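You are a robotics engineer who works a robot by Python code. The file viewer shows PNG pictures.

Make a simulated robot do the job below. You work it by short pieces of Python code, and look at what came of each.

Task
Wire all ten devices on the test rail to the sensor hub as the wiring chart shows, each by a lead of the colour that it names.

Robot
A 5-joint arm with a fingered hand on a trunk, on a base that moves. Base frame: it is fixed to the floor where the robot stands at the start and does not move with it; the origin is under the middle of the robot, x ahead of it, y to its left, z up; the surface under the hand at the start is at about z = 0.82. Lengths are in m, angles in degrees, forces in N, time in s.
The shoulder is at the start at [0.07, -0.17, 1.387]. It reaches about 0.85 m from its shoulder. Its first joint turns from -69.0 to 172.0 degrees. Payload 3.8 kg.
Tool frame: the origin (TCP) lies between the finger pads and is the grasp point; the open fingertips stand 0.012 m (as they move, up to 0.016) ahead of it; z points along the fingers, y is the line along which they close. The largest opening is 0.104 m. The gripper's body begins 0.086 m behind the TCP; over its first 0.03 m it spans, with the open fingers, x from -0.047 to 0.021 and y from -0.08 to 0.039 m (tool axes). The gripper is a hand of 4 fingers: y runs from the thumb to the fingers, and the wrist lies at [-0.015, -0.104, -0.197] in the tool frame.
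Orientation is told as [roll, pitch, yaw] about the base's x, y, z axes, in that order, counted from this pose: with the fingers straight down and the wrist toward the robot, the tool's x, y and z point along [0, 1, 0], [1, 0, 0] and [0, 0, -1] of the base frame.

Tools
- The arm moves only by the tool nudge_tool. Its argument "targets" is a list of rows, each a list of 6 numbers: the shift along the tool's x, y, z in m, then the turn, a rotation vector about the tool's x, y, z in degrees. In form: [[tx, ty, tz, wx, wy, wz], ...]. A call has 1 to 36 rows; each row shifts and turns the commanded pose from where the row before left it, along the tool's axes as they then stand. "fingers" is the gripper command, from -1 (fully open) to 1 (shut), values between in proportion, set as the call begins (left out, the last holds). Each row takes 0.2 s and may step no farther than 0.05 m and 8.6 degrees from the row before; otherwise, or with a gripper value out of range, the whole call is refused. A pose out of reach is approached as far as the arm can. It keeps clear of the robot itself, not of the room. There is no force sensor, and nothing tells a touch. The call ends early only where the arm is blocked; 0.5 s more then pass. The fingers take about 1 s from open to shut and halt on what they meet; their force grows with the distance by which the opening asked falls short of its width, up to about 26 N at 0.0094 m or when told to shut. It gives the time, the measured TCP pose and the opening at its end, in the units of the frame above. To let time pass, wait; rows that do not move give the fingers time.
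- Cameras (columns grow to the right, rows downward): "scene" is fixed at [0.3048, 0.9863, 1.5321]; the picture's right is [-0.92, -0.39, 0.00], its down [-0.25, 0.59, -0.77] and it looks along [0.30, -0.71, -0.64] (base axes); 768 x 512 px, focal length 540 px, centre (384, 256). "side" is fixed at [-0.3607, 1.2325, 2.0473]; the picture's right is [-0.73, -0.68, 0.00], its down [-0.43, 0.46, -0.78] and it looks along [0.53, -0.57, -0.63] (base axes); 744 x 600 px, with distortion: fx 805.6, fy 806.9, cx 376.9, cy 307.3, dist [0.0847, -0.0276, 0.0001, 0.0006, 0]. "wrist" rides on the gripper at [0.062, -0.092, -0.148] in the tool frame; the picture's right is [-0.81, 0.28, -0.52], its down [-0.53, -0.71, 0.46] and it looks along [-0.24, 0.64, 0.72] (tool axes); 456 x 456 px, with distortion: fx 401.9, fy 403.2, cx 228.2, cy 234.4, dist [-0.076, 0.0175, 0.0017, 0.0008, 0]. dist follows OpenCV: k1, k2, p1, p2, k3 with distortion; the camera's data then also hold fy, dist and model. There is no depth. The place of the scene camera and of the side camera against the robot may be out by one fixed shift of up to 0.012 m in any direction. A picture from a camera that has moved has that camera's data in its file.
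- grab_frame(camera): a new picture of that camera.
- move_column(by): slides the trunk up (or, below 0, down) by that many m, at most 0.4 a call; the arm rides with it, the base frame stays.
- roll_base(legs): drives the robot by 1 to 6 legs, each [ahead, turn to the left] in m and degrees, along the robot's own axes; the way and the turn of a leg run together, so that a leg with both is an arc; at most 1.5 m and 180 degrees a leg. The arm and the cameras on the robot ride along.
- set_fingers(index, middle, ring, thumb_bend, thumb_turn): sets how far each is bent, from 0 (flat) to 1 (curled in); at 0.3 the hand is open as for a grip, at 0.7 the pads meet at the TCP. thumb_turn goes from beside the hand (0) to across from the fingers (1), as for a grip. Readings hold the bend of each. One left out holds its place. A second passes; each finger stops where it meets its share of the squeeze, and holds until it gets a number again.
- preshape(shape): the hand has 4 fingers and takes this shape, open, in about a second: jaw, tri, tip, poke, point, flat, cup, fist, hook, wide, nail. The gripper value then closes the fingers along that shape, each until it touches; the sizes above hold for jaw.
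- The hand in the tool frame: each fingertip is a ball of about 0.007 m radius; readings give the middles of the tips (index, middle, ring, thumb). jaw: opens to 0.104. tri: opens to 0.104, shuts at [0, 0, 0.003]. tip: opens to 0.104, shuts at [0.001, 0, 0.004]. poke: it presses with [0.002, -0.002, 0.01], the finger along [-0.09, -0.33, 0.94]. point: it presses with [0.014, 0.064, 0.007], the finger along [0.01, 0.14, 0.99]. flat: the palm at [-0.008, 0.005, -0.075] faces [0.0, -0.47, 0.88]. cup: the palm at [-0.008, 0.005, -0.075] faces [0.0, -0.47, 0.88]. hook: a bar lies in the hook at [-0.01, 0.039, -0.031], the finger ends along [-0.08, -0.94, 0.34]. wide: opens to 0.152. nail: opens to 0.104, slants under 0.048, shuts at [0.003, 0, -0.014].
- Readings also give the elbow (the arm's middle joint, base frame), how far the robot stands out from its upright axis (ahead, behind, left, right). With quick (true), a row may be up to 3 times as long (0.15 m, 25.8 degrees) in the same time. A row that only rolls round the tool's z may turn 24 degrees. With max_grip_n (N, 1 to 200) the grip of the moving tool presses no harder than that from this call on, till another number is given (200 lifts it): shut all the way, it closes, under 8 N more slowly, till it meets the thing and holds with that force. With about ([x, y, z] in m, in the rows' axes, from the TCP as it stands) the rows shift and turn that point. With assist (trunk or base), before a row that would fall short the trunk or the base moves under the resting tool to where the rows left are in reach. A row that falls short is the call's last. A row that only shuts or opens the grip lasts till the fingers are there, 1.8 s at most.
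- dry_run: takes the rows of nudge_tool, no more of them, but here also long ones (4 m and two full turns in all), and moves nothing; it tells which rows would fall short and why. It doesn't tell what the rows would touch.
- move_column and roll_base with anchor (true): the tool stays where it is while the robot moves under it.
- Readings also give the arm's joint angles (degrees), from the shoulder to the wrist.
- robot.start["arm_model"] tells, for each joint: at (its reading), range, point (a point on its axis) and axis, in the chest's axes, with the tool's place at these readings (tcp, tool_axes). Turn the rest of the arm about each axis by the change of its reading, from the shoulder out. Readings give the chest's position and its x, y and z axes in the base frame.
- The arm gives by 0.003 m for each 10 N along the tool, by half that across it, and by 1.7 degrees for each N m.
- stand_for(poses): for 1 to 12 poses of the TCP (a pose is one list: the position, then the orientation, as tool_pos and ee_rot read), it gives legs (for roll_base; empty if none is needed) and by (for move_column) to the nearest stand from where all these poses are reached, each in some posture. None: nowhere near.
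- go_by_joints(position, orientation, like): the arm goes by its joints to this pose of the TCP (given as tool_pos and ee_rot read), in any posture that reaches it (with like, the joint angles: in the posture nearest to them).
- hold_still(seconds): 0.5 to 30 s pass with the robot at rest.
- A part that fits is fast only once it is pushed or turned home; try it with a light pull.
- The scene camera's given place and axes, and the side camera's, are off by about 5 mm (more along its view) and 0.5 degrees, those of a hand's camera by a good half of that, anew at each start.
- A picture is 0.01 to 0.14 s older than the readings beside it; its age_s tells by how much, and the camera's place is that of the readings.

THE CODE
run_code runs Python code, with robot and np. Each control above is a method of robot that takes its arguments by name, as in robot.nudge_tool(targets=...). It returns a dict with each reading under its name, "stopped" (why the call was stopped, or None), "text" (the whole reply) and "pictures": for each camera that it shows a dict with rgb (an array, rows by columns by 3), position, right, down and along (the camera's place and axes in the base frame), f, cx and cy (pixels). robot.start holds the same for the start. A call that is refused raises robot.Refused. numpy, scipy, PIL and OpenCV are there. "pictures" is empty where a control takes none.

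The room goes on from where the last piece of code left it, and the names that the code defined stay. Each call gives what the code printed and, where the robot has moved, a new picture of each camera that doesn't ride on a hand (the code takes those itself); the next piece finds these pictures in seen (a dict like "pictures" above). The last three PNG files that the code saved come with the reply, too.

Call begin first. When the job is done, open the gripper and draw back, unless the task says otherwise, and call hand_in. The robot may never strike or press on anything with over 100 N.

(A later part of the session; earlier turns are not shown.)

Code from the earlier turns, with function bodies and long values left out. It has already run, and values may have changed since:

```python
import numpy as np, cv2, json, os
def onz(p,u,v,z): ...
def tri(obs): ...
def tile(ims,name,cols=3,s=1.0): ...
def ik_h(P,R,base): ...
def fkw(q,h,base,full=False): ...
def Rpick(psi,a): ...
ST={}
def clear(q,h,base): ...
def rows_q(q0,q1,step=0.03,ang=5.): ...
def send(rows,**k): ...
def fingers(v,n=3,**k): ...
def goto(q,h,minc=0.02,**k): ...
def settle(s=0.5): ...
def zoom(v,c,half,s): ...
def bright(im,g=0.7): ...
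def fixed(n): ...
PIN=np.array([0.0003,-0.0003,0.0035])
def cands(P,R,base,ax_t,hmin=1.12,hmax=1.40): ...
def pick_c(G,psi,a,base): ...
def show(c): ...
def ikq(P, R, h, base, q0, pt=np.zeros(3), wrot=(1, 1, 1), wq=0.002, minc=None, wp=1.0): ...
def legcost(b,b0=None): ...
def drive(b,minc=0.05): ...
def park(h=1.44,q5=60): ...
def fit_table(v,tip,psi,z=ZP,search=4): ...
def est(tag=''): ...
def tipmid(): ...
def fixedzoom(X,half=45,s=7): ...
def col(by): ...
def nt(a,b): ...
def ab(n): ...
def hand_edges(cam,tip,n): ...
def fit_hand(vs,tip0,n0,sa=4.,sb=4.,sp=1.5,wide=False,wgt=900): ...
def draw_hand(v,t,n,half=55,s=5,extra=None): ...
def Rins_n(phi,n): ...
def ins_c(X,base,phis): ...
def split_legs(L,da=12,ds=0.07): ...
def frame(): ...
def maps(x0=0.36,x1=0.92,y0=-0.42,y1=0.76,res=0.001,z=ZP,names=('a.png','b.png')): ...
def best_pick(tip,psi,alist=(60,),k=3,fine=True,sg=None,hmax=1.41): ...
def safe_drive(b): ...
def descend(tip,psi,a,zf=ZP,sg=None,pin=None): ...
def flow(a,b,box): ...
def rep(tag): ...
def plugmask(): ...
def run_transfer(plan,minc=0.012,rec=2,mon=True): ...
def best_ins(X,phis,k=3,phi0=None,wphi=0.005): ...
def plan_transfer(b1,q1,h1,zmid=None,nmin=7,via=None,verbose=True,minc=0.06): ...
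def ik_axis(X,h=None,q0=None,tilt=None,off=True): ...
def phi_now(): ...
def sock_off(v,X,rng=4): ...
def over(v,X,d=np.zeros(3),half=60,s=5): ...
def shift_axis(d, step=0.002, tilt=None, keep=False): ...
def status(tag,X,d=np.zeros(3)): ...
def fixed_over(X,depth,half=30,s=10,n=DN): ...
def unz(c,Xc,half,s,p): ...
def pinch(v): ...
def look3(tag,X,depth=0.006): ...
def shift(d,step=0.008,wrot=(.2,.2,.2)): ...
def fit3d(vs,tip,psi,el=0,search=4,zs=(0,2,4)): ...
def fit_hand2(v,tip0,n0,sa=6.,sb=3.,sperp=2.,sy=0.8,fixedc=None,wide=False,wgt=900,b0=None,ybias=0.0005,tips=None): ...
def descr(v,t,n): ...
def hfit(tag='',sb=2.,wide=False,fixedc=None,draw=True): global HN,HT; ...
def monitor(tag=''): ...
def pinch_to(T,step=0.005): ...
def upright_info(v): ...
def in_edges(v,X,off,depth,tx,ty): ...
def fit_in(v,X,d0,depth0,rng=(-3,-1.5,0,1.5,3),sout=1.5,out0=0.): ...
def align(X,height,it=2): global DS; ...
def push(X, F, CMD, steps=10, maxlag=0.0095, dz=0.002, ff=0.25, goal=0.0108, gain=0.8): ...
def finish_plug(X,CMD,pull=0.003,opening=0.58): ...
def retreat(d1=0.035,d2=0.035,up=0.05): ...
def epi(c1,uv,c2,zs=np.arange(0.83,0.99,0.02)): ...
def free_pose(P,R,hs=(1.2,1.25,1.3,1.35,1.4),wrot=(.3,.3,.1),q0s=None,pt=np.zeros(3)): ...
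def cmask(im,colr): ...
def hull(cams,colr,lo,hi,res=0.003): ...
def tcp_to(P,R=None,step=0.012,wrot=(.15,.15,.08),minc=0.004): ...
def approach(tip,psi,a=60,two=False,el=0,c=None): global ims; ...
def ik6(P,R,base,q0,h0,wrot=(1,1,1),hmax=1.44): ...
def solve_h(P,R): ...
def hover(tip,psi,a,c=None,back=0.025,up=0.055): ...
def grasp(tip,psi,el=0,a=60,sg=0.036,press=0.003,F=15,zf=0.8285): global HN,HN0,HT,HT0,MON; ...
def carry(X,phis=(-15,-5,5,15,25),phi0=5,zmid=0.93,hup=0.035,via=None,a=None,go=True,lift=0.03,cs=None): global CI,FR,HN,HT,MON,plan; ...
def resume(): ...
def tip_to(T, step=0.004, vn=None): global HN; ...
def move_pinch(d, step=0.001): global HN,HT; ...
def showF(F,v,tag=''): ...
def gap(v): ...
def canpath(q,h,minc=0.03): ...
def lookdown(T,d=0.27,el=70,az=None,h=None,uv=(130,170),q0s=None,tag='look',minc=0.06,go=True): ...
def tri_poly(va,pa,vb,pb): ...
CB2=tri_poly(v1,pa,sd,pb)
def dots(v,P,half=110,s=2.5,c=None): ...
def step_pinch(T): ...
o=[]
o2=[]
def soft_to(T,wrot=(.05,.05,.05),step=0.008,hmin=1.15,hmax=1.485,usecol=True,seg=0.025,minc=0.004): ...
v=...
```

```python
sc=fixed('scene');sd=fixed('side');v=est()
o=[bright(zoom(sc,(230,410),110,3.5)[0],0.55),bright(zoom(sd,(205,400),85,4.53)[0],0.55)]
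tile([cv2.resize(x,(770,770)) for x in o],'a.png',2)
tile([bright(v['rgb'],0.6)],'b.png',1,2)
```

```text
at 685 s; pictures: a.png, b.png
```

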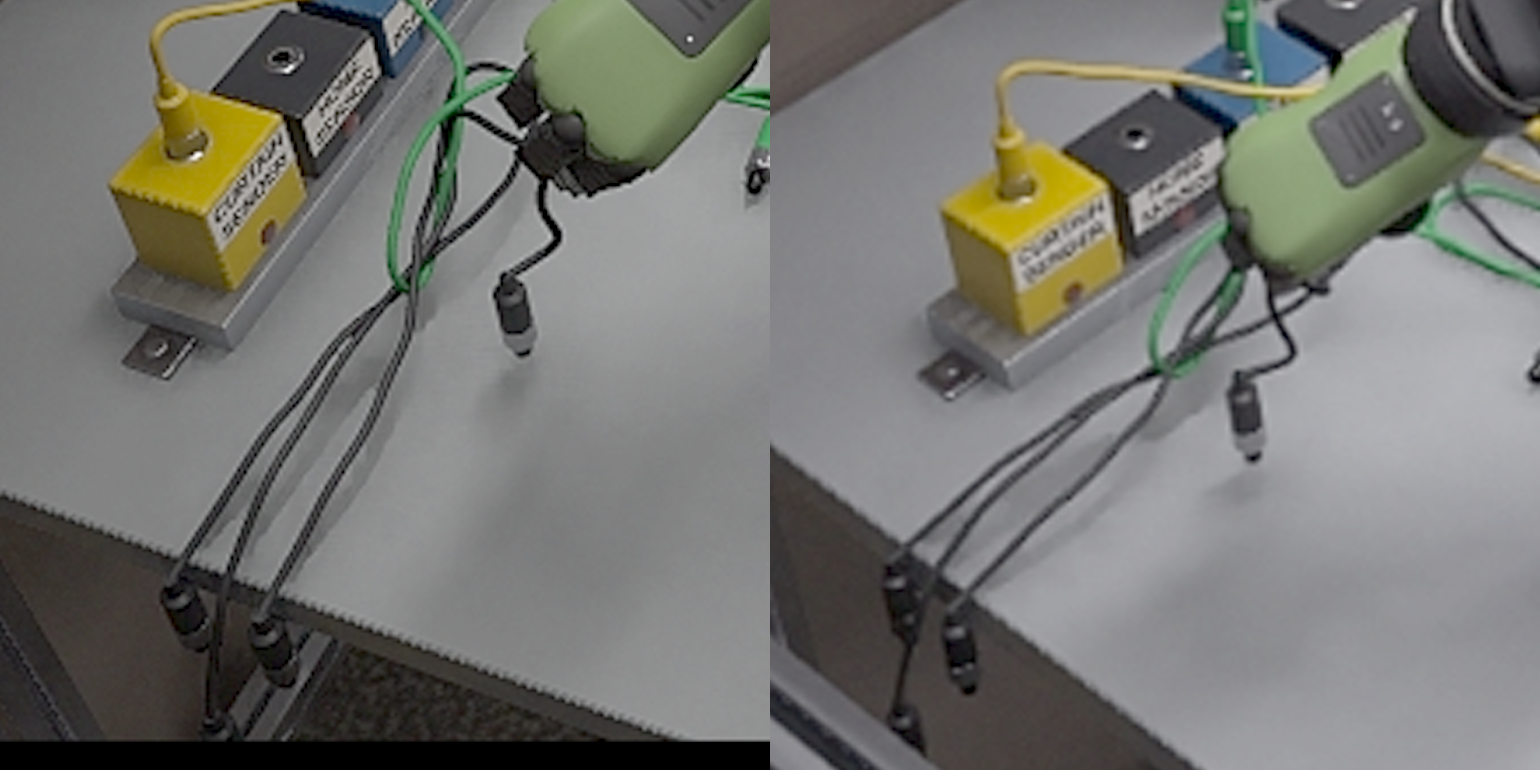

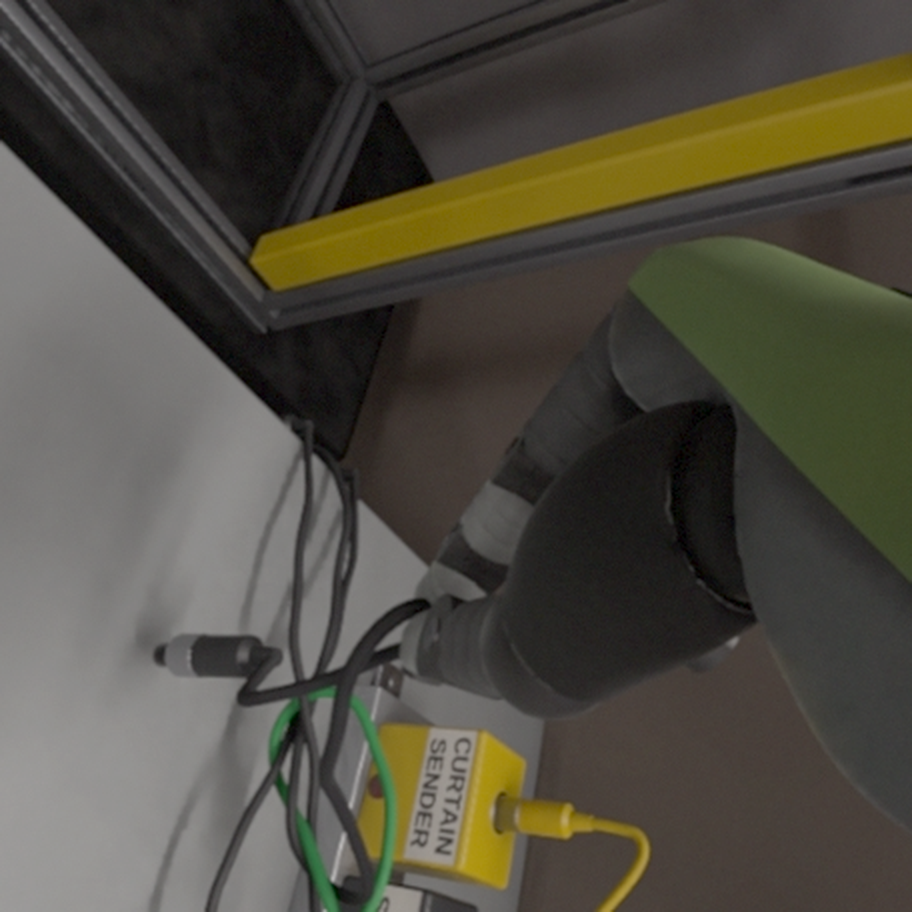

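```python
o=[]
def edgeview(): return cv2.resize(bright(zoom(fixed('scene'),(255,390),125,2.2)[0],0.55),(550,550))
for T in ([0.60,0.545,0.975],[0.585,0.50,0.975],[0.565,0.46,0.975]):
    v=soft_to(T,step=0.004);print(pinch(v),ST['q'],ST['h']);o.append(edgeview())
tile(o,'a.png',3)
```

```text
[0.5993 0.5467 0.9756] [ -1.5  29.  107.  -64.8  -8.4] 1.408
[0.5853 0.4992 0.9739] [-10.4  33.6 115.  -66.2  -2.3] 1.408
[0.5662 0.4595 0.9747] [-18.2  37.3 121.8 -67.8   3.1] 1.408
at 700 s; pictures: scene, side, a.png
```

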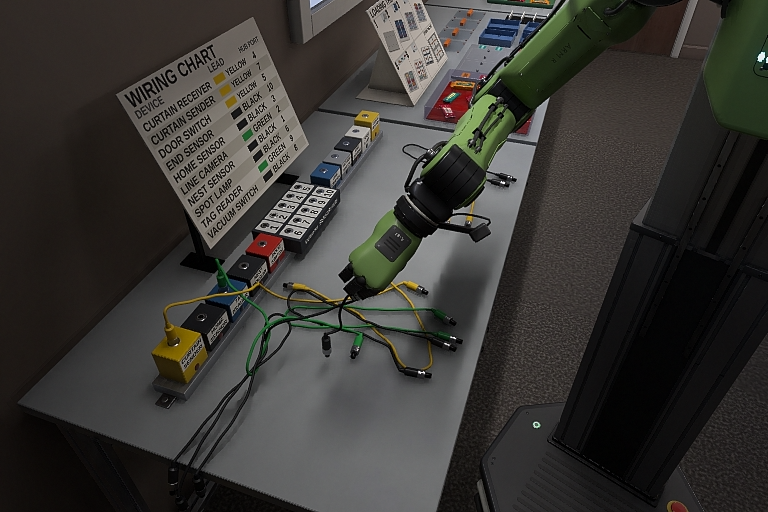

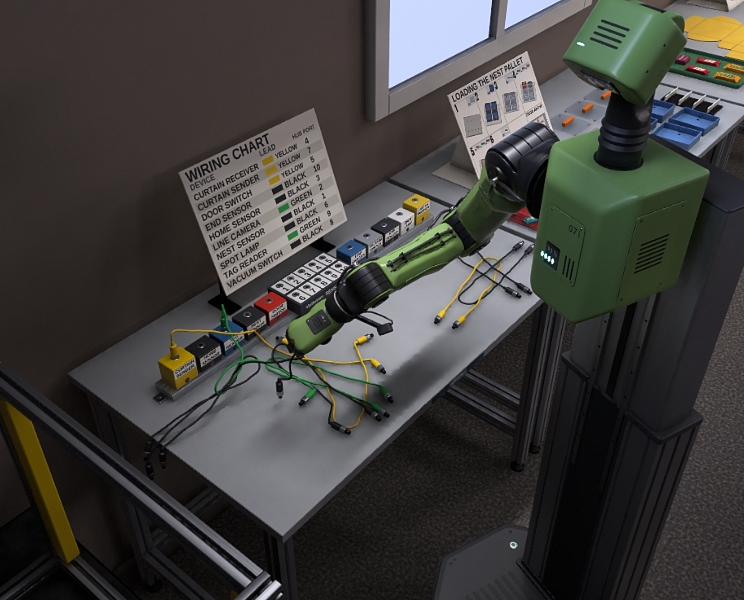

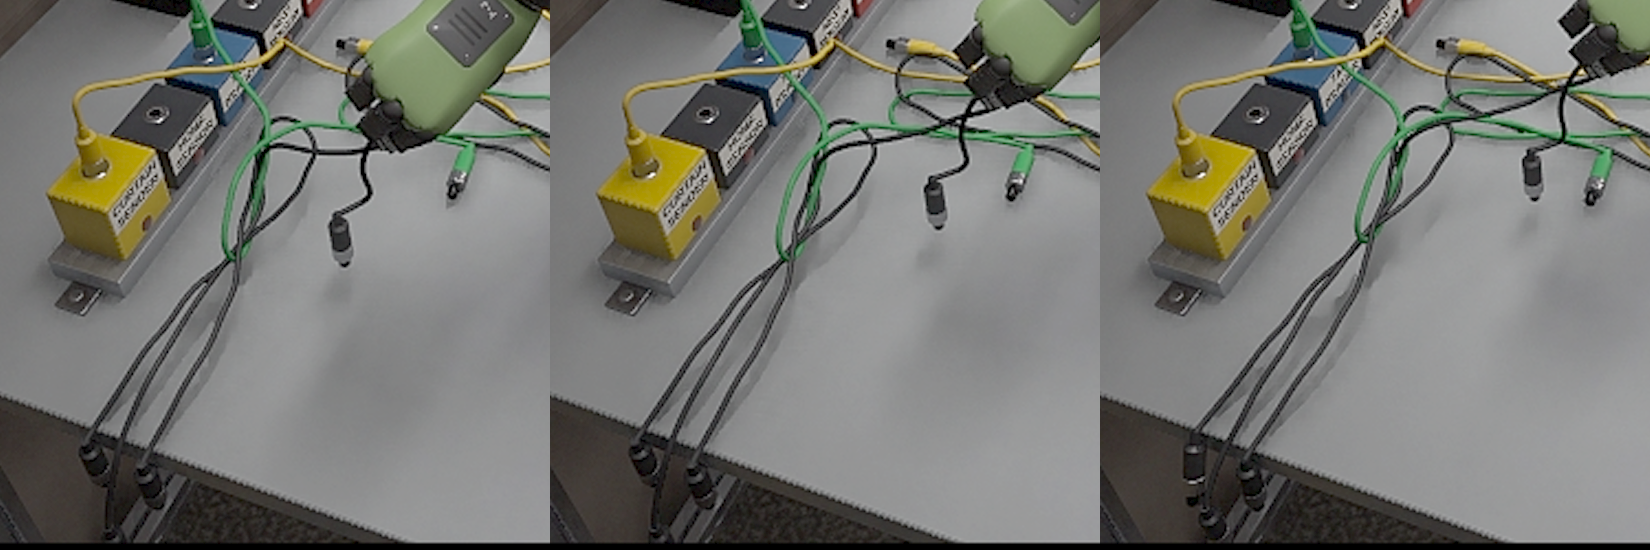

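```python
o=[]
for T in ([0.53,0.49,0.955],[0.51,0.535,0.93],[0.515,0.50,0.89],[0.52,0.47,0.855]):
    v=soft_to(T,step=0.004,seg=0.015);print(pinch(v),ST['q'],ST['h']);o.append(cv2.resize(bright(zoom(fixed('scene'),(290,385),140,2.2)[0],0.55),(480,480)))
tile(o,'a.png',4)
```

```text
[0.5308 0.4893 0.9545] [-14.4  29.  122.  -68.6  -3.1] 1.3918
[0.5107 0.535  0.9311] [ -7.2  21.1 118.2 -69.5 -10.5] 1.3676
[0.5144 0.4996 0.89  ] [-12.9  25.5 122.4 -69.6  -6.5] 1.3269
[0.5222 0.4717 0.8545] [-17.3  29.7 124.9 -69.8  -2.7] 1.292
at 732 s; pictures: scene, side, a.png
```

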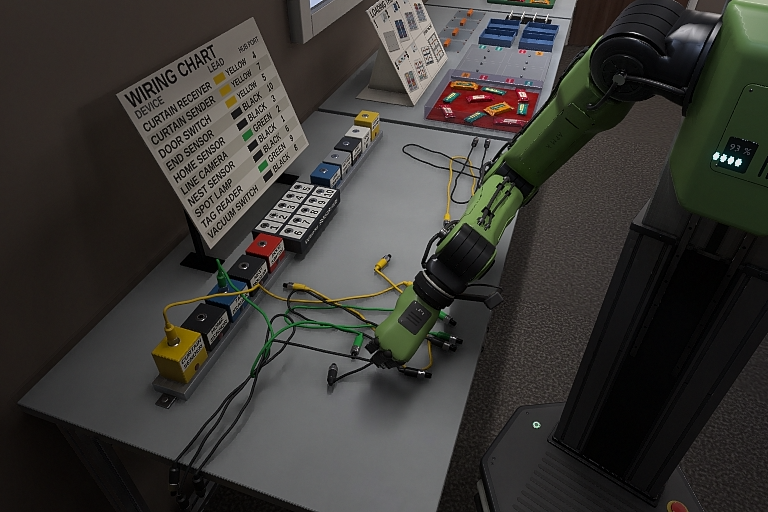

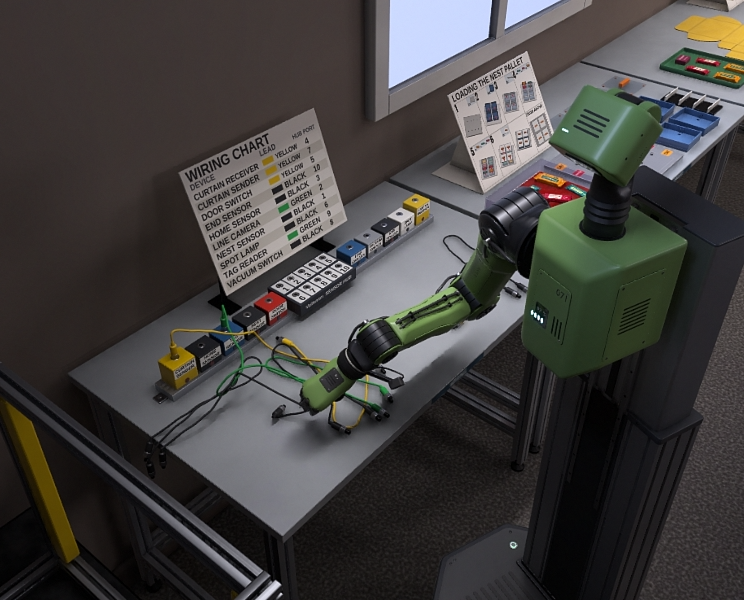

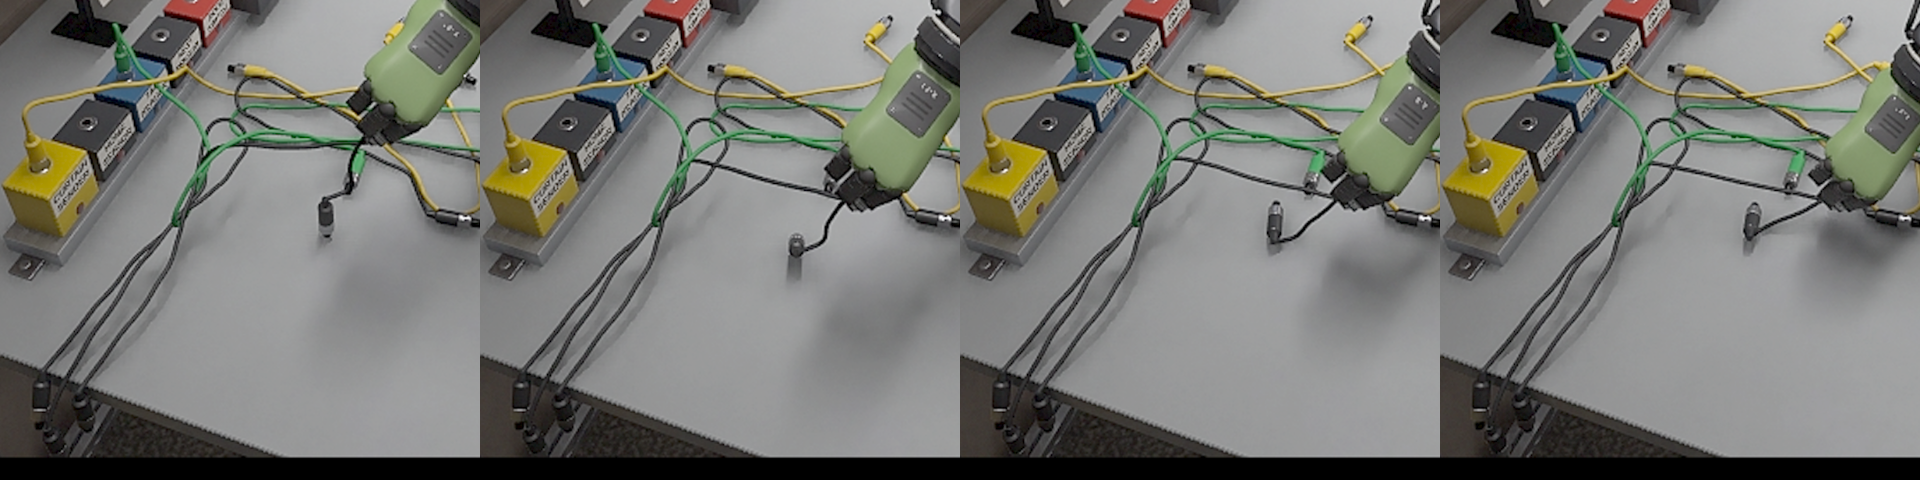

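```python
o=[]
def ev(): o.append(cv2.resize(bright(zoom(fixed('scene'),(270,400),125,2.2)[0],0.55),(480,480)))
def hang(): return fixed('side')['rgb'][425:490,130:185].astype(float)
h0=hang();ok=True
for T in ([0.535,0.465,0.848],[0.55,0.46,0.846]):
    v=soft_to(T,step=0.002,seg=0.015);dd=np.abs(cv2.GaussianBlur(hang()-h0,(0,0),1)).mean();print(pinch(v),dd);ev()
tile(o,'a.png',4)
```

```text
[0.5331 0.4628 0.8451] 0.4871777434085537
[0.5486 0.4593 0.8472] 0.6350086018478694
at 740 s; pictures: scene, side, a.png
```

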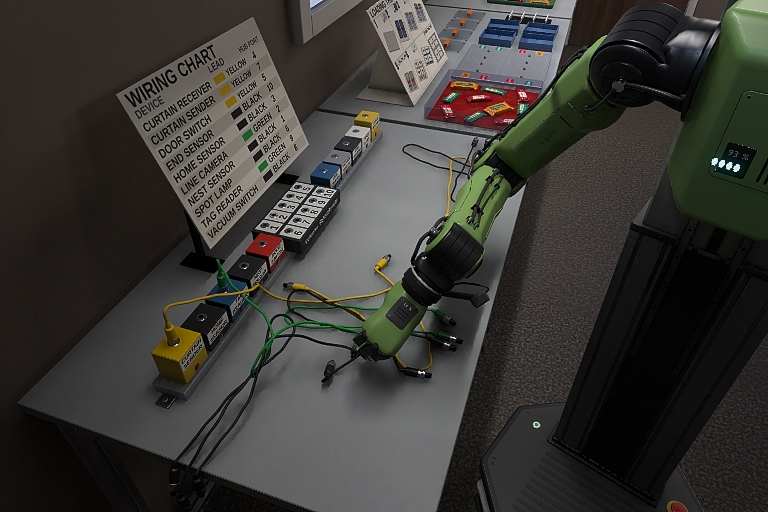

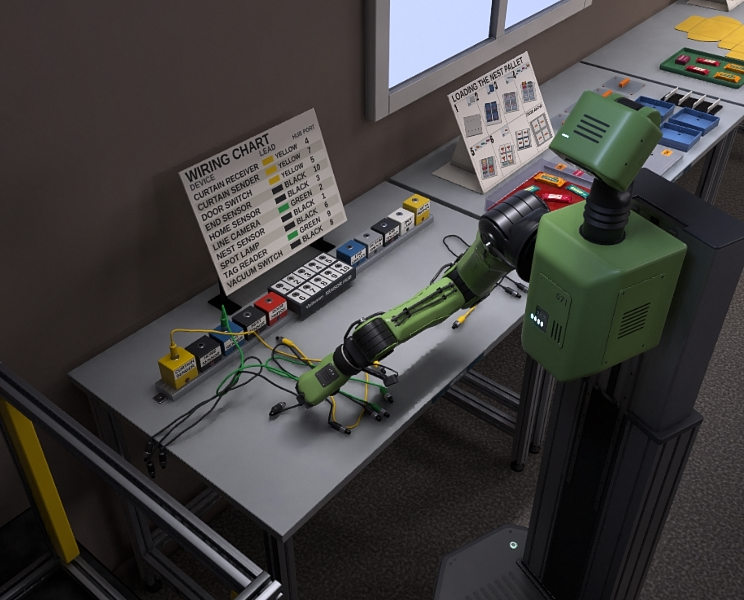

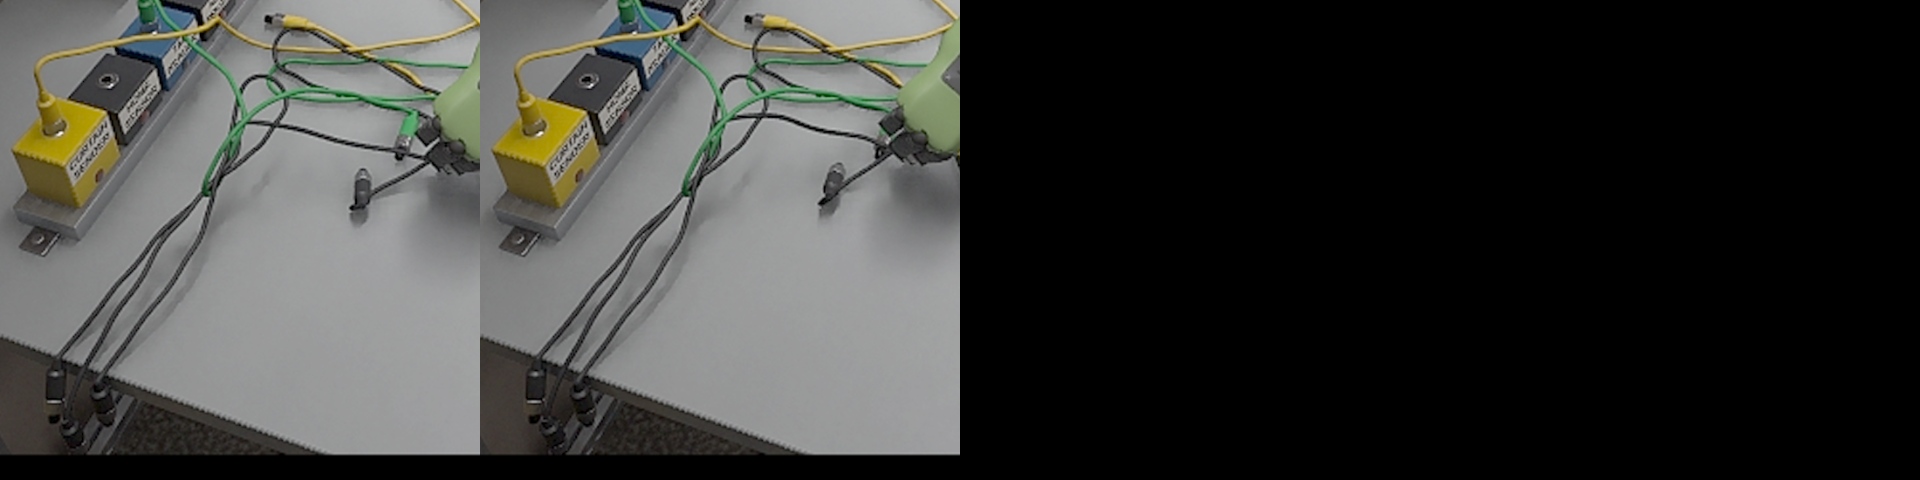

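```python
fingers(0.4,5);settle();col(0.02);settle();o=[];ev();col(0.07);settle();ev()
print(np.abs(cv2.GaussianBlur(hang()-h0,(0,0),1)).mean())
ims=[]
v1=lookdown([0.73,0.58,0.84],0.30,el=70)
tile([cv2.resize(ims[-1],(912,912),interpolation=cv2.INTER_CUBIC)],'a.png',1)
tile(o,'b.png',2)
print(v1['position'],v1['along'])
```

```text
2.651020969362575
look cost 0.30 [ 41.  30.  41. -82.   4.] 1.44
[0.6234 0.6021 1.1178] [ 0.5432 -0.2468 -0.8025]
at 752 s; pictures: scene, side, a.png, b.png
```

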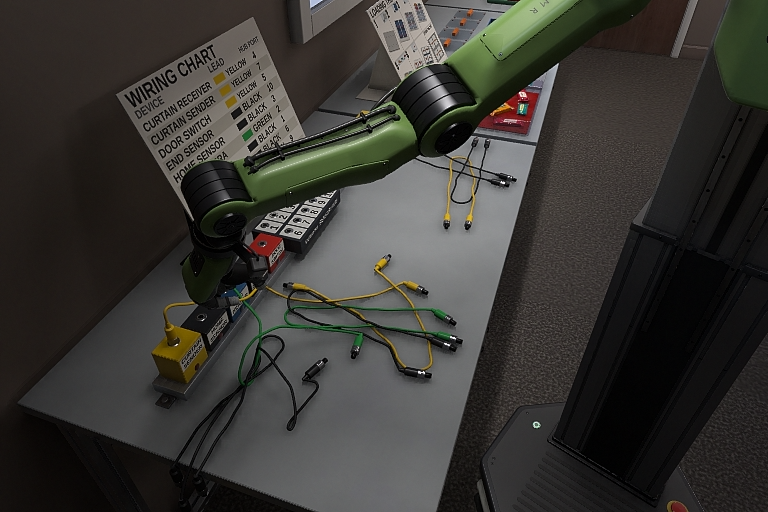

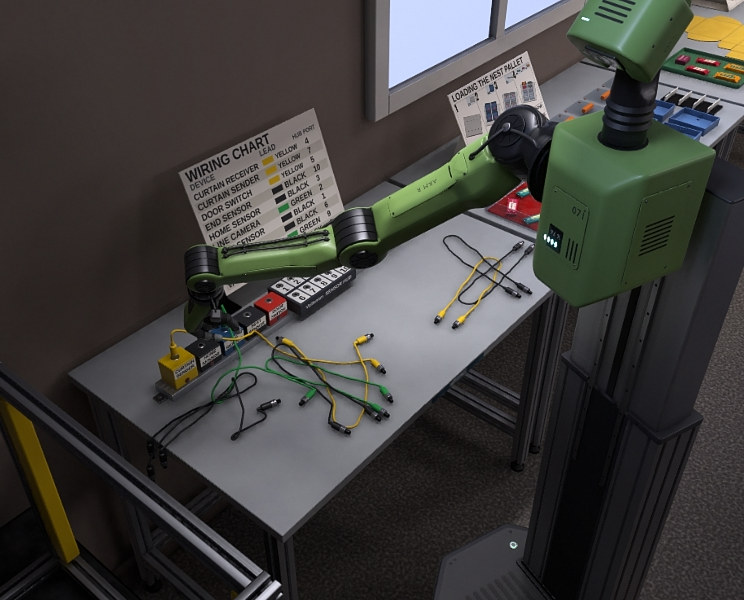

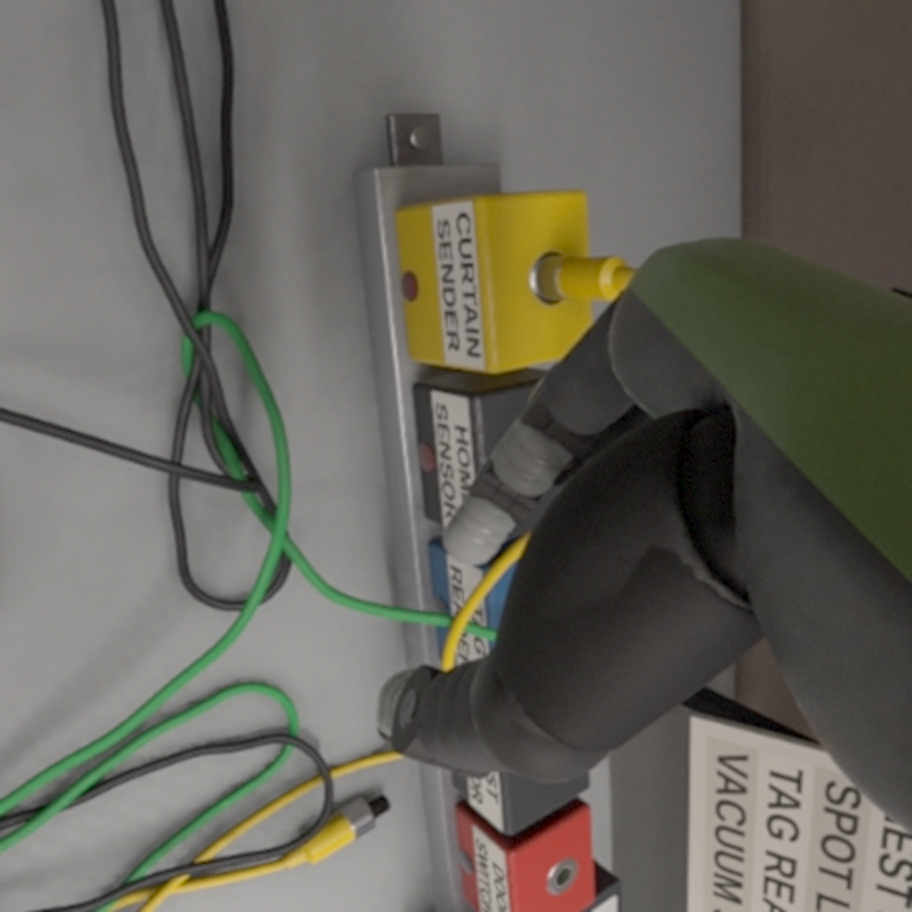

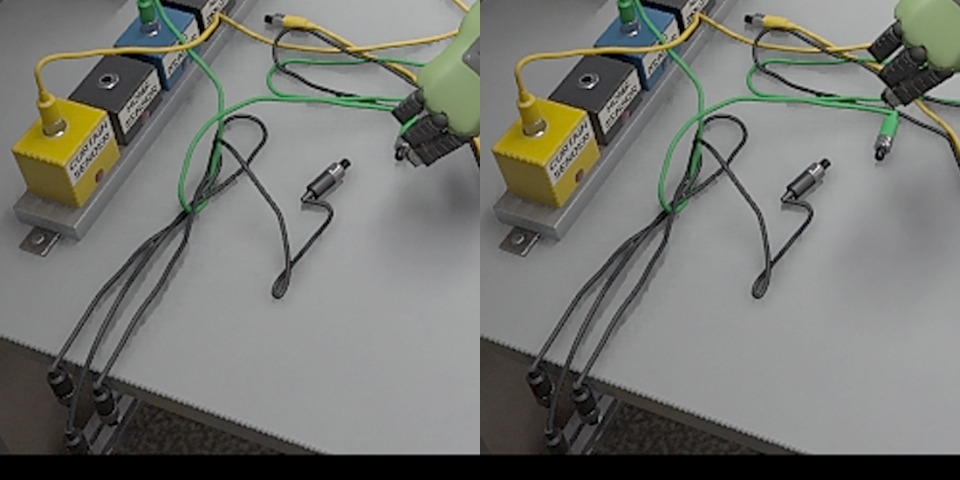

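```python
sc=fixed('scene');sd=fixed('side')
im=bright(zoom(sc,(235,415),95,5)[0],0.55);tile([im],'a.png',1)
im=bright(zoom(v1,(110,200),110,4.3)[0],0.55);tile([im],'b.png',1)
```

```text
at 752 s; pictures: a.png, b.png
```

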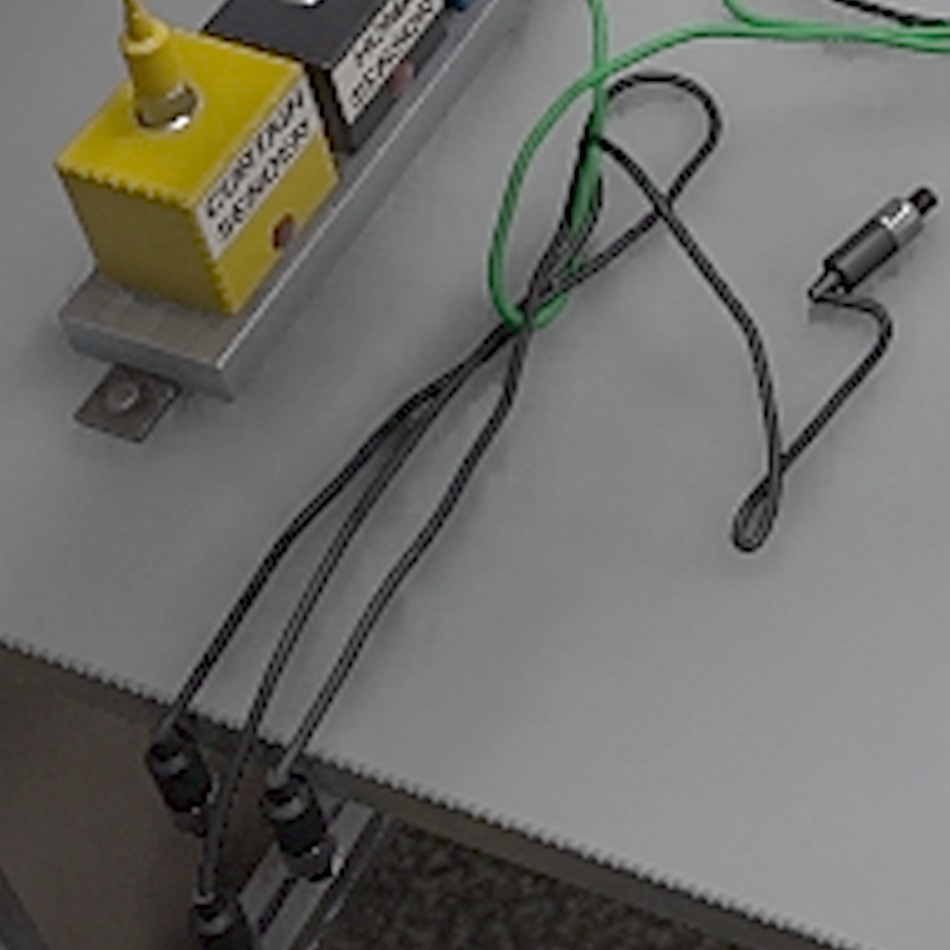

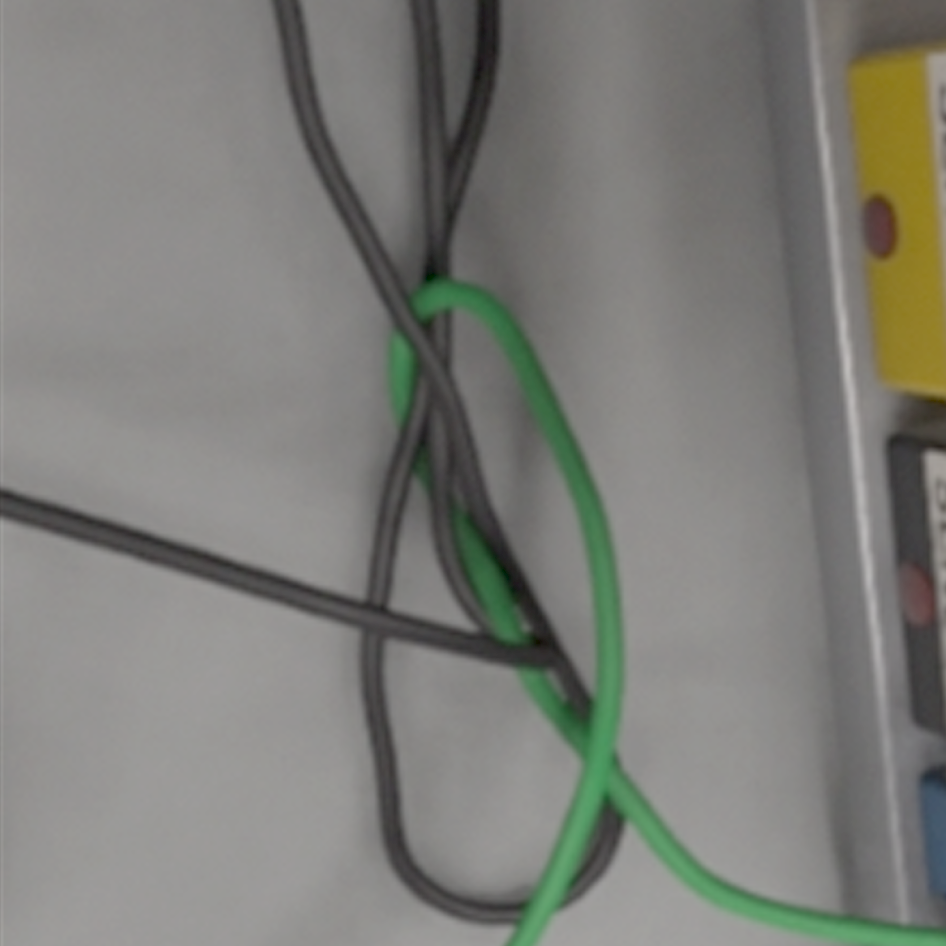

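```python
W=lambda p:np.array([0,90])+np.array(p)/4.3
S=lambda p:np.array([140,320])+np.array(p)/5
print('A');A_=tri_poly(v1,W([(285,0),(315,140),(400,310),(440,380),(480,520)]),sc,S([(285,770),(380,600),(440,520),(510,390),(525,320),(545,260),(575,200),(595,110)]))
print('mid');tri_poly(v1,W([(425,0),(435,200)]),sc,S([(245,740),(280,640),(340,530),(420,420),(500,335)]))
print('rear');tri_poly(v1,W([(488,0),(460,170)]),sc,S([(170,720),(285,540),(410,405),(500,340)]))
print('bight');tri_poly(v1,W([(410,440),(372,620),(395,850),(490,912),(600,860)]),sc,S([(530,310),(600,265),(680,190),(715,120),(690,85),(650,75),(610,92)]))
print('green');tri_poly(v1,W([(440,295),(520,360),(600,520),(610,700)]),sc,S([(530,322),(500,300),(497,240),(540,130),(600,72),(700,35)]))
print(tri([(v1,*W((410,320))),(sc,*S((524,322)))]))
for X in [(170,712),(250,735),(292,758)]: print(onz(sc,*S(X),0.822))
```

```text
A
[66. 90.] [0.6914 0.6334 0.8325] 0.0 73
[ 73. 123.] [0.6931 0.6123 0.8356] 0.1 87
[ 93. 162.] [0.7023 0.5858 0.8403] 0.0 123
[102. 178.] [0.7111 0.5731 0.8286] 0.0 131
[112. 211.] [0.7115 0.5509 0.8411] 0.1 169
mid
[99. 90.] [0.7121 0.6333 0.8361] 0.0 86
[101. 137.] [0.712  0.6024 0.8317] 0.1 110
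rear
[113.  90.] [0.7254 0.6344 0.8269] 0.1 52
[107. 130.] [0.7185 0.6073 0.8269] 0.2 73
bight
[ 95. 192.] [0.7061 0.563  0.8244] 0.1 15
[ 87. 234.] [0.696  0.5337 0.826 ] 0.0 45
[ 92. 288.] [0.683  0.5109 0.8755] 0.0 116
[114. 302.] [0.7113 0.4757 0.8243] 0.0 113
[140. 290.] [0.7329 0.4807 0.8253] 0.0 162
green
[102. 159.] [0.6842 0.5918 0.9204] 0.0 76
[121. 174.] [0.7153 0.5778 0.8568] 0.0 55
[140. 211.] [0.7325 0.548  0.841 ] 0.0 72
[142. 253.] [0.7206 0.5246 0.8687] 0.2 106
(array([0.7065, 0.5836, 0.8312]), [0.00020587642483851028, 0.00020587642483812547])
[0.7277 0.7296 0.822 ]
[0.7025 0.7264 0.822 ]
[0.6873 0.7273 0.822 ]
at 752 s; pictures: none, as the robot has not moved
```

```python
G=np.array([0.709,0.580,0.8275])
for psi in (80,90,100):
  for a in (50,60,70):
    R=Rpick(psi,a)
    for h,q,sl in ik_h(G-R@PIN,R,ST['base']): print(psi,a,round(h,3),np.round(q),round(sl,2),'%.3f'%clear(q,h+0.02,ST['base']))
```

```text
80 50 1.223 [  3.  40.  93. -61. 109.] 1.52 0.020
80 60 1.247 [  9.  36.  88. -68.  98.] 1.4 0.020
80 70 1.23 [ 16.  35.  86. -80.  88.] 1.21 0.020
90 50 1.334 [  4.  33.  70. -33.  98.] 0.85 0.020
90 50 1.174 [ -66.  129.   98.  -42. -149.] 1.5 0.020
90 60 1.351 [  9.  31.  67. -41.  89.] 1.02 0.020
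90 70 1.328 [ 14.  31.  70. -57.  81.] 1.17 0.020
100 70 1.449 [ 29.  25.  22. -17.  65.] 0.99 0.020
at 752 s; pictures: none, as the robot has not moved
```

```python
G=np.array([0.708,0.587,0.8285]);R=Rpick(90,60)
q,h,e=ik6(G-R@PIN,R,ST['base'],np.array([9,31,67,-41,89.]),1.351);print(q,h,e)
fingers(0.45,3)
goto(q,h+0.07,0.03);settle();v=est();o=[dots(v,A_[:3])];d=G-pinch(v);print(d)
move_pinch([d[0],d[1],0],0.002);col(d[2]+0.02);settle();v=est();o.append(dots(v,A_[:3]));d=G-pinch(v);print(d)
col(d[2]);settle();v=est();o.append(dots(v,A_[:3]));print(pinch(v),ST['r']['opening'])
tile(o,'a.png',3)
```

```text
[ 10.2653  31.0469  67.4495 -42.8039  88.484 ] 1.34556909069485 4.1216852886306576e-05
[-0.0016 -0.0009 -0.07  ]
[ 0.0001 -0.0003 -0.02  ]
[0.7078 0.5881 0.8299] 0.0298
at 763 s; pictures: scene, side, a.png
```

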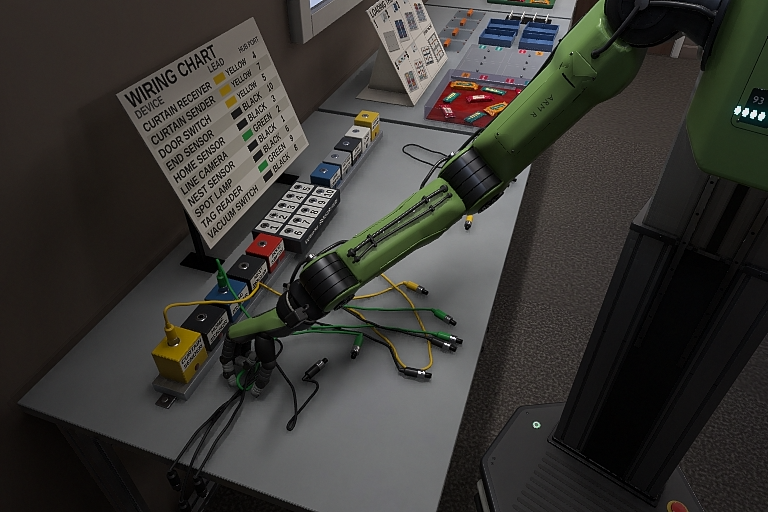

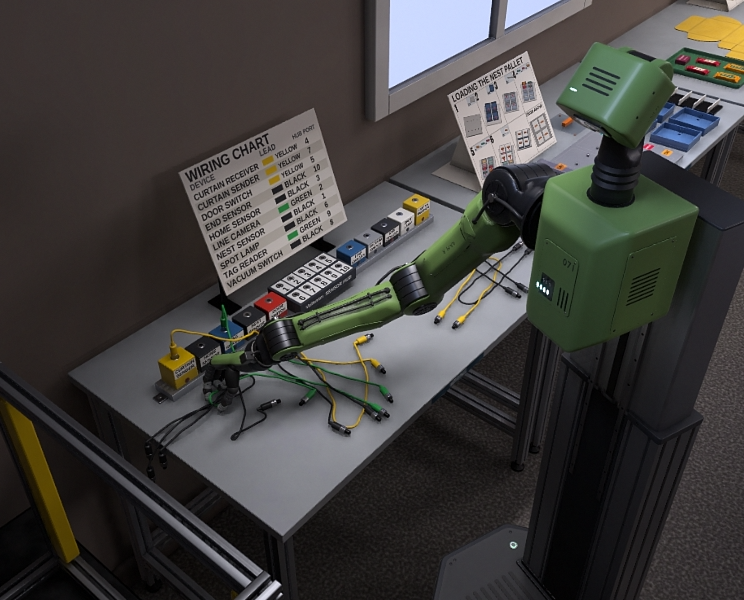

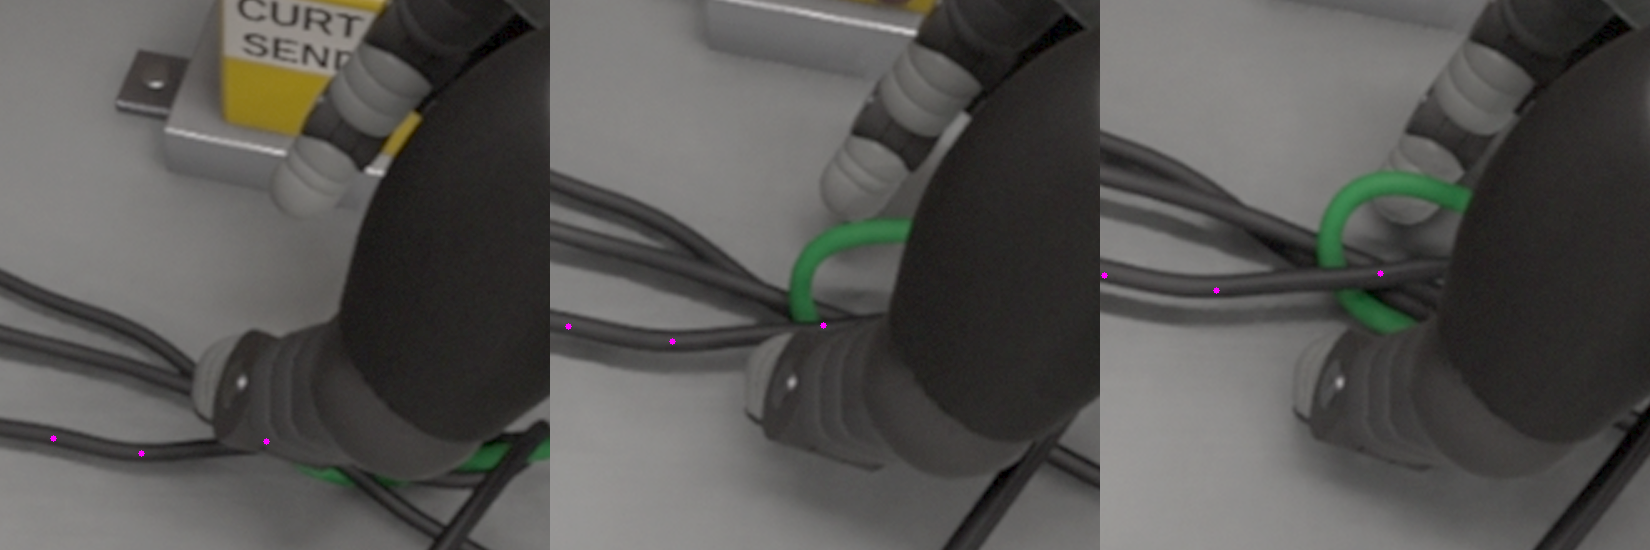

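```python
col(-0.002);settle();fingers(1.0,7,max_grip_n=14);settle();v=est();print(ST['r']['opening']);o=[dots(v,pinch(v))]
v=soft_to(pinch(v)+[0,-0.012,0.012],step=0.003,minc=-0.02);print(ST['r']['opening']);o.append(dots(v,pinch(v)))
o.append(edgeview())
tile(o,'a.png',3)
```

```text
0.012
0.0055
at 770 s; pictures: scene, side, a.png
```

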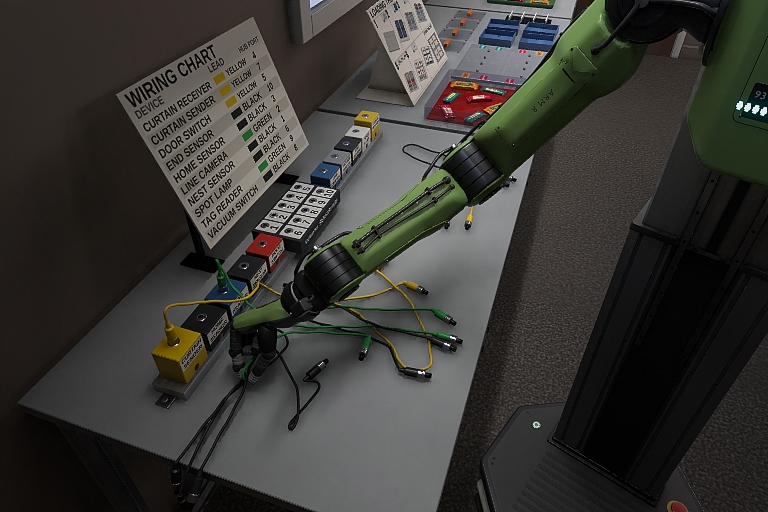

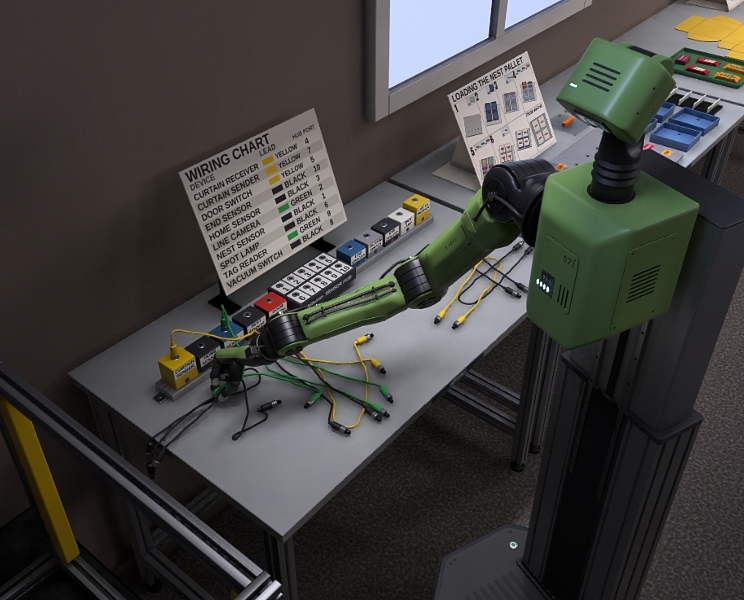

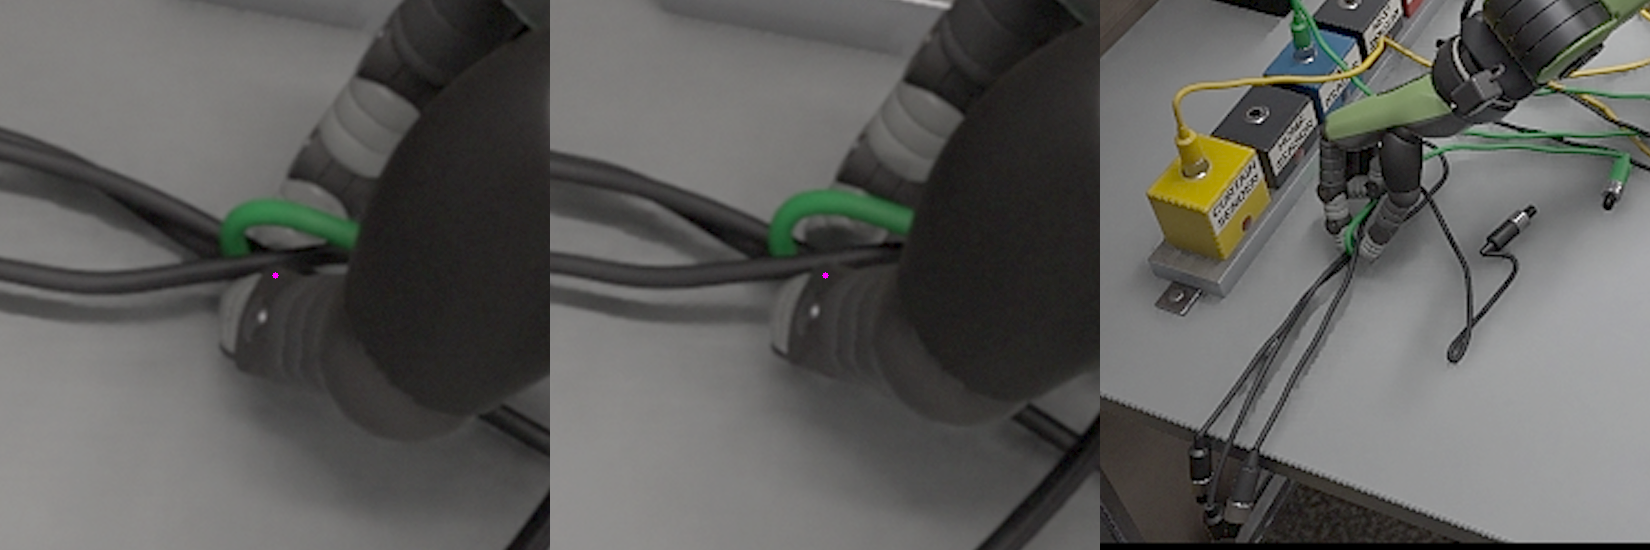

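```python
o=[];o2=[]
for T in ([0.705,0.56,0.875],[0.70,0.53,0.895],[0.69,0.49,0.90]):
    v=soft_to(T,step=0.004,seg=0.02,minc=-0.02);print(pinch(v),ST['r']['opening']);o.append(edgeview());o2.append(dots(v,pinch(v)))
tile(o+o2,'a.png',3,0.9)
```

```text
[0.7044 0.5595 0.8751] 0.0033
[0.7014 0.5294 0.8953] 0.0033
[0.6896 0.49   0.9   ] 0.0033
at 784 s; pictures: scene, side, a.png
```

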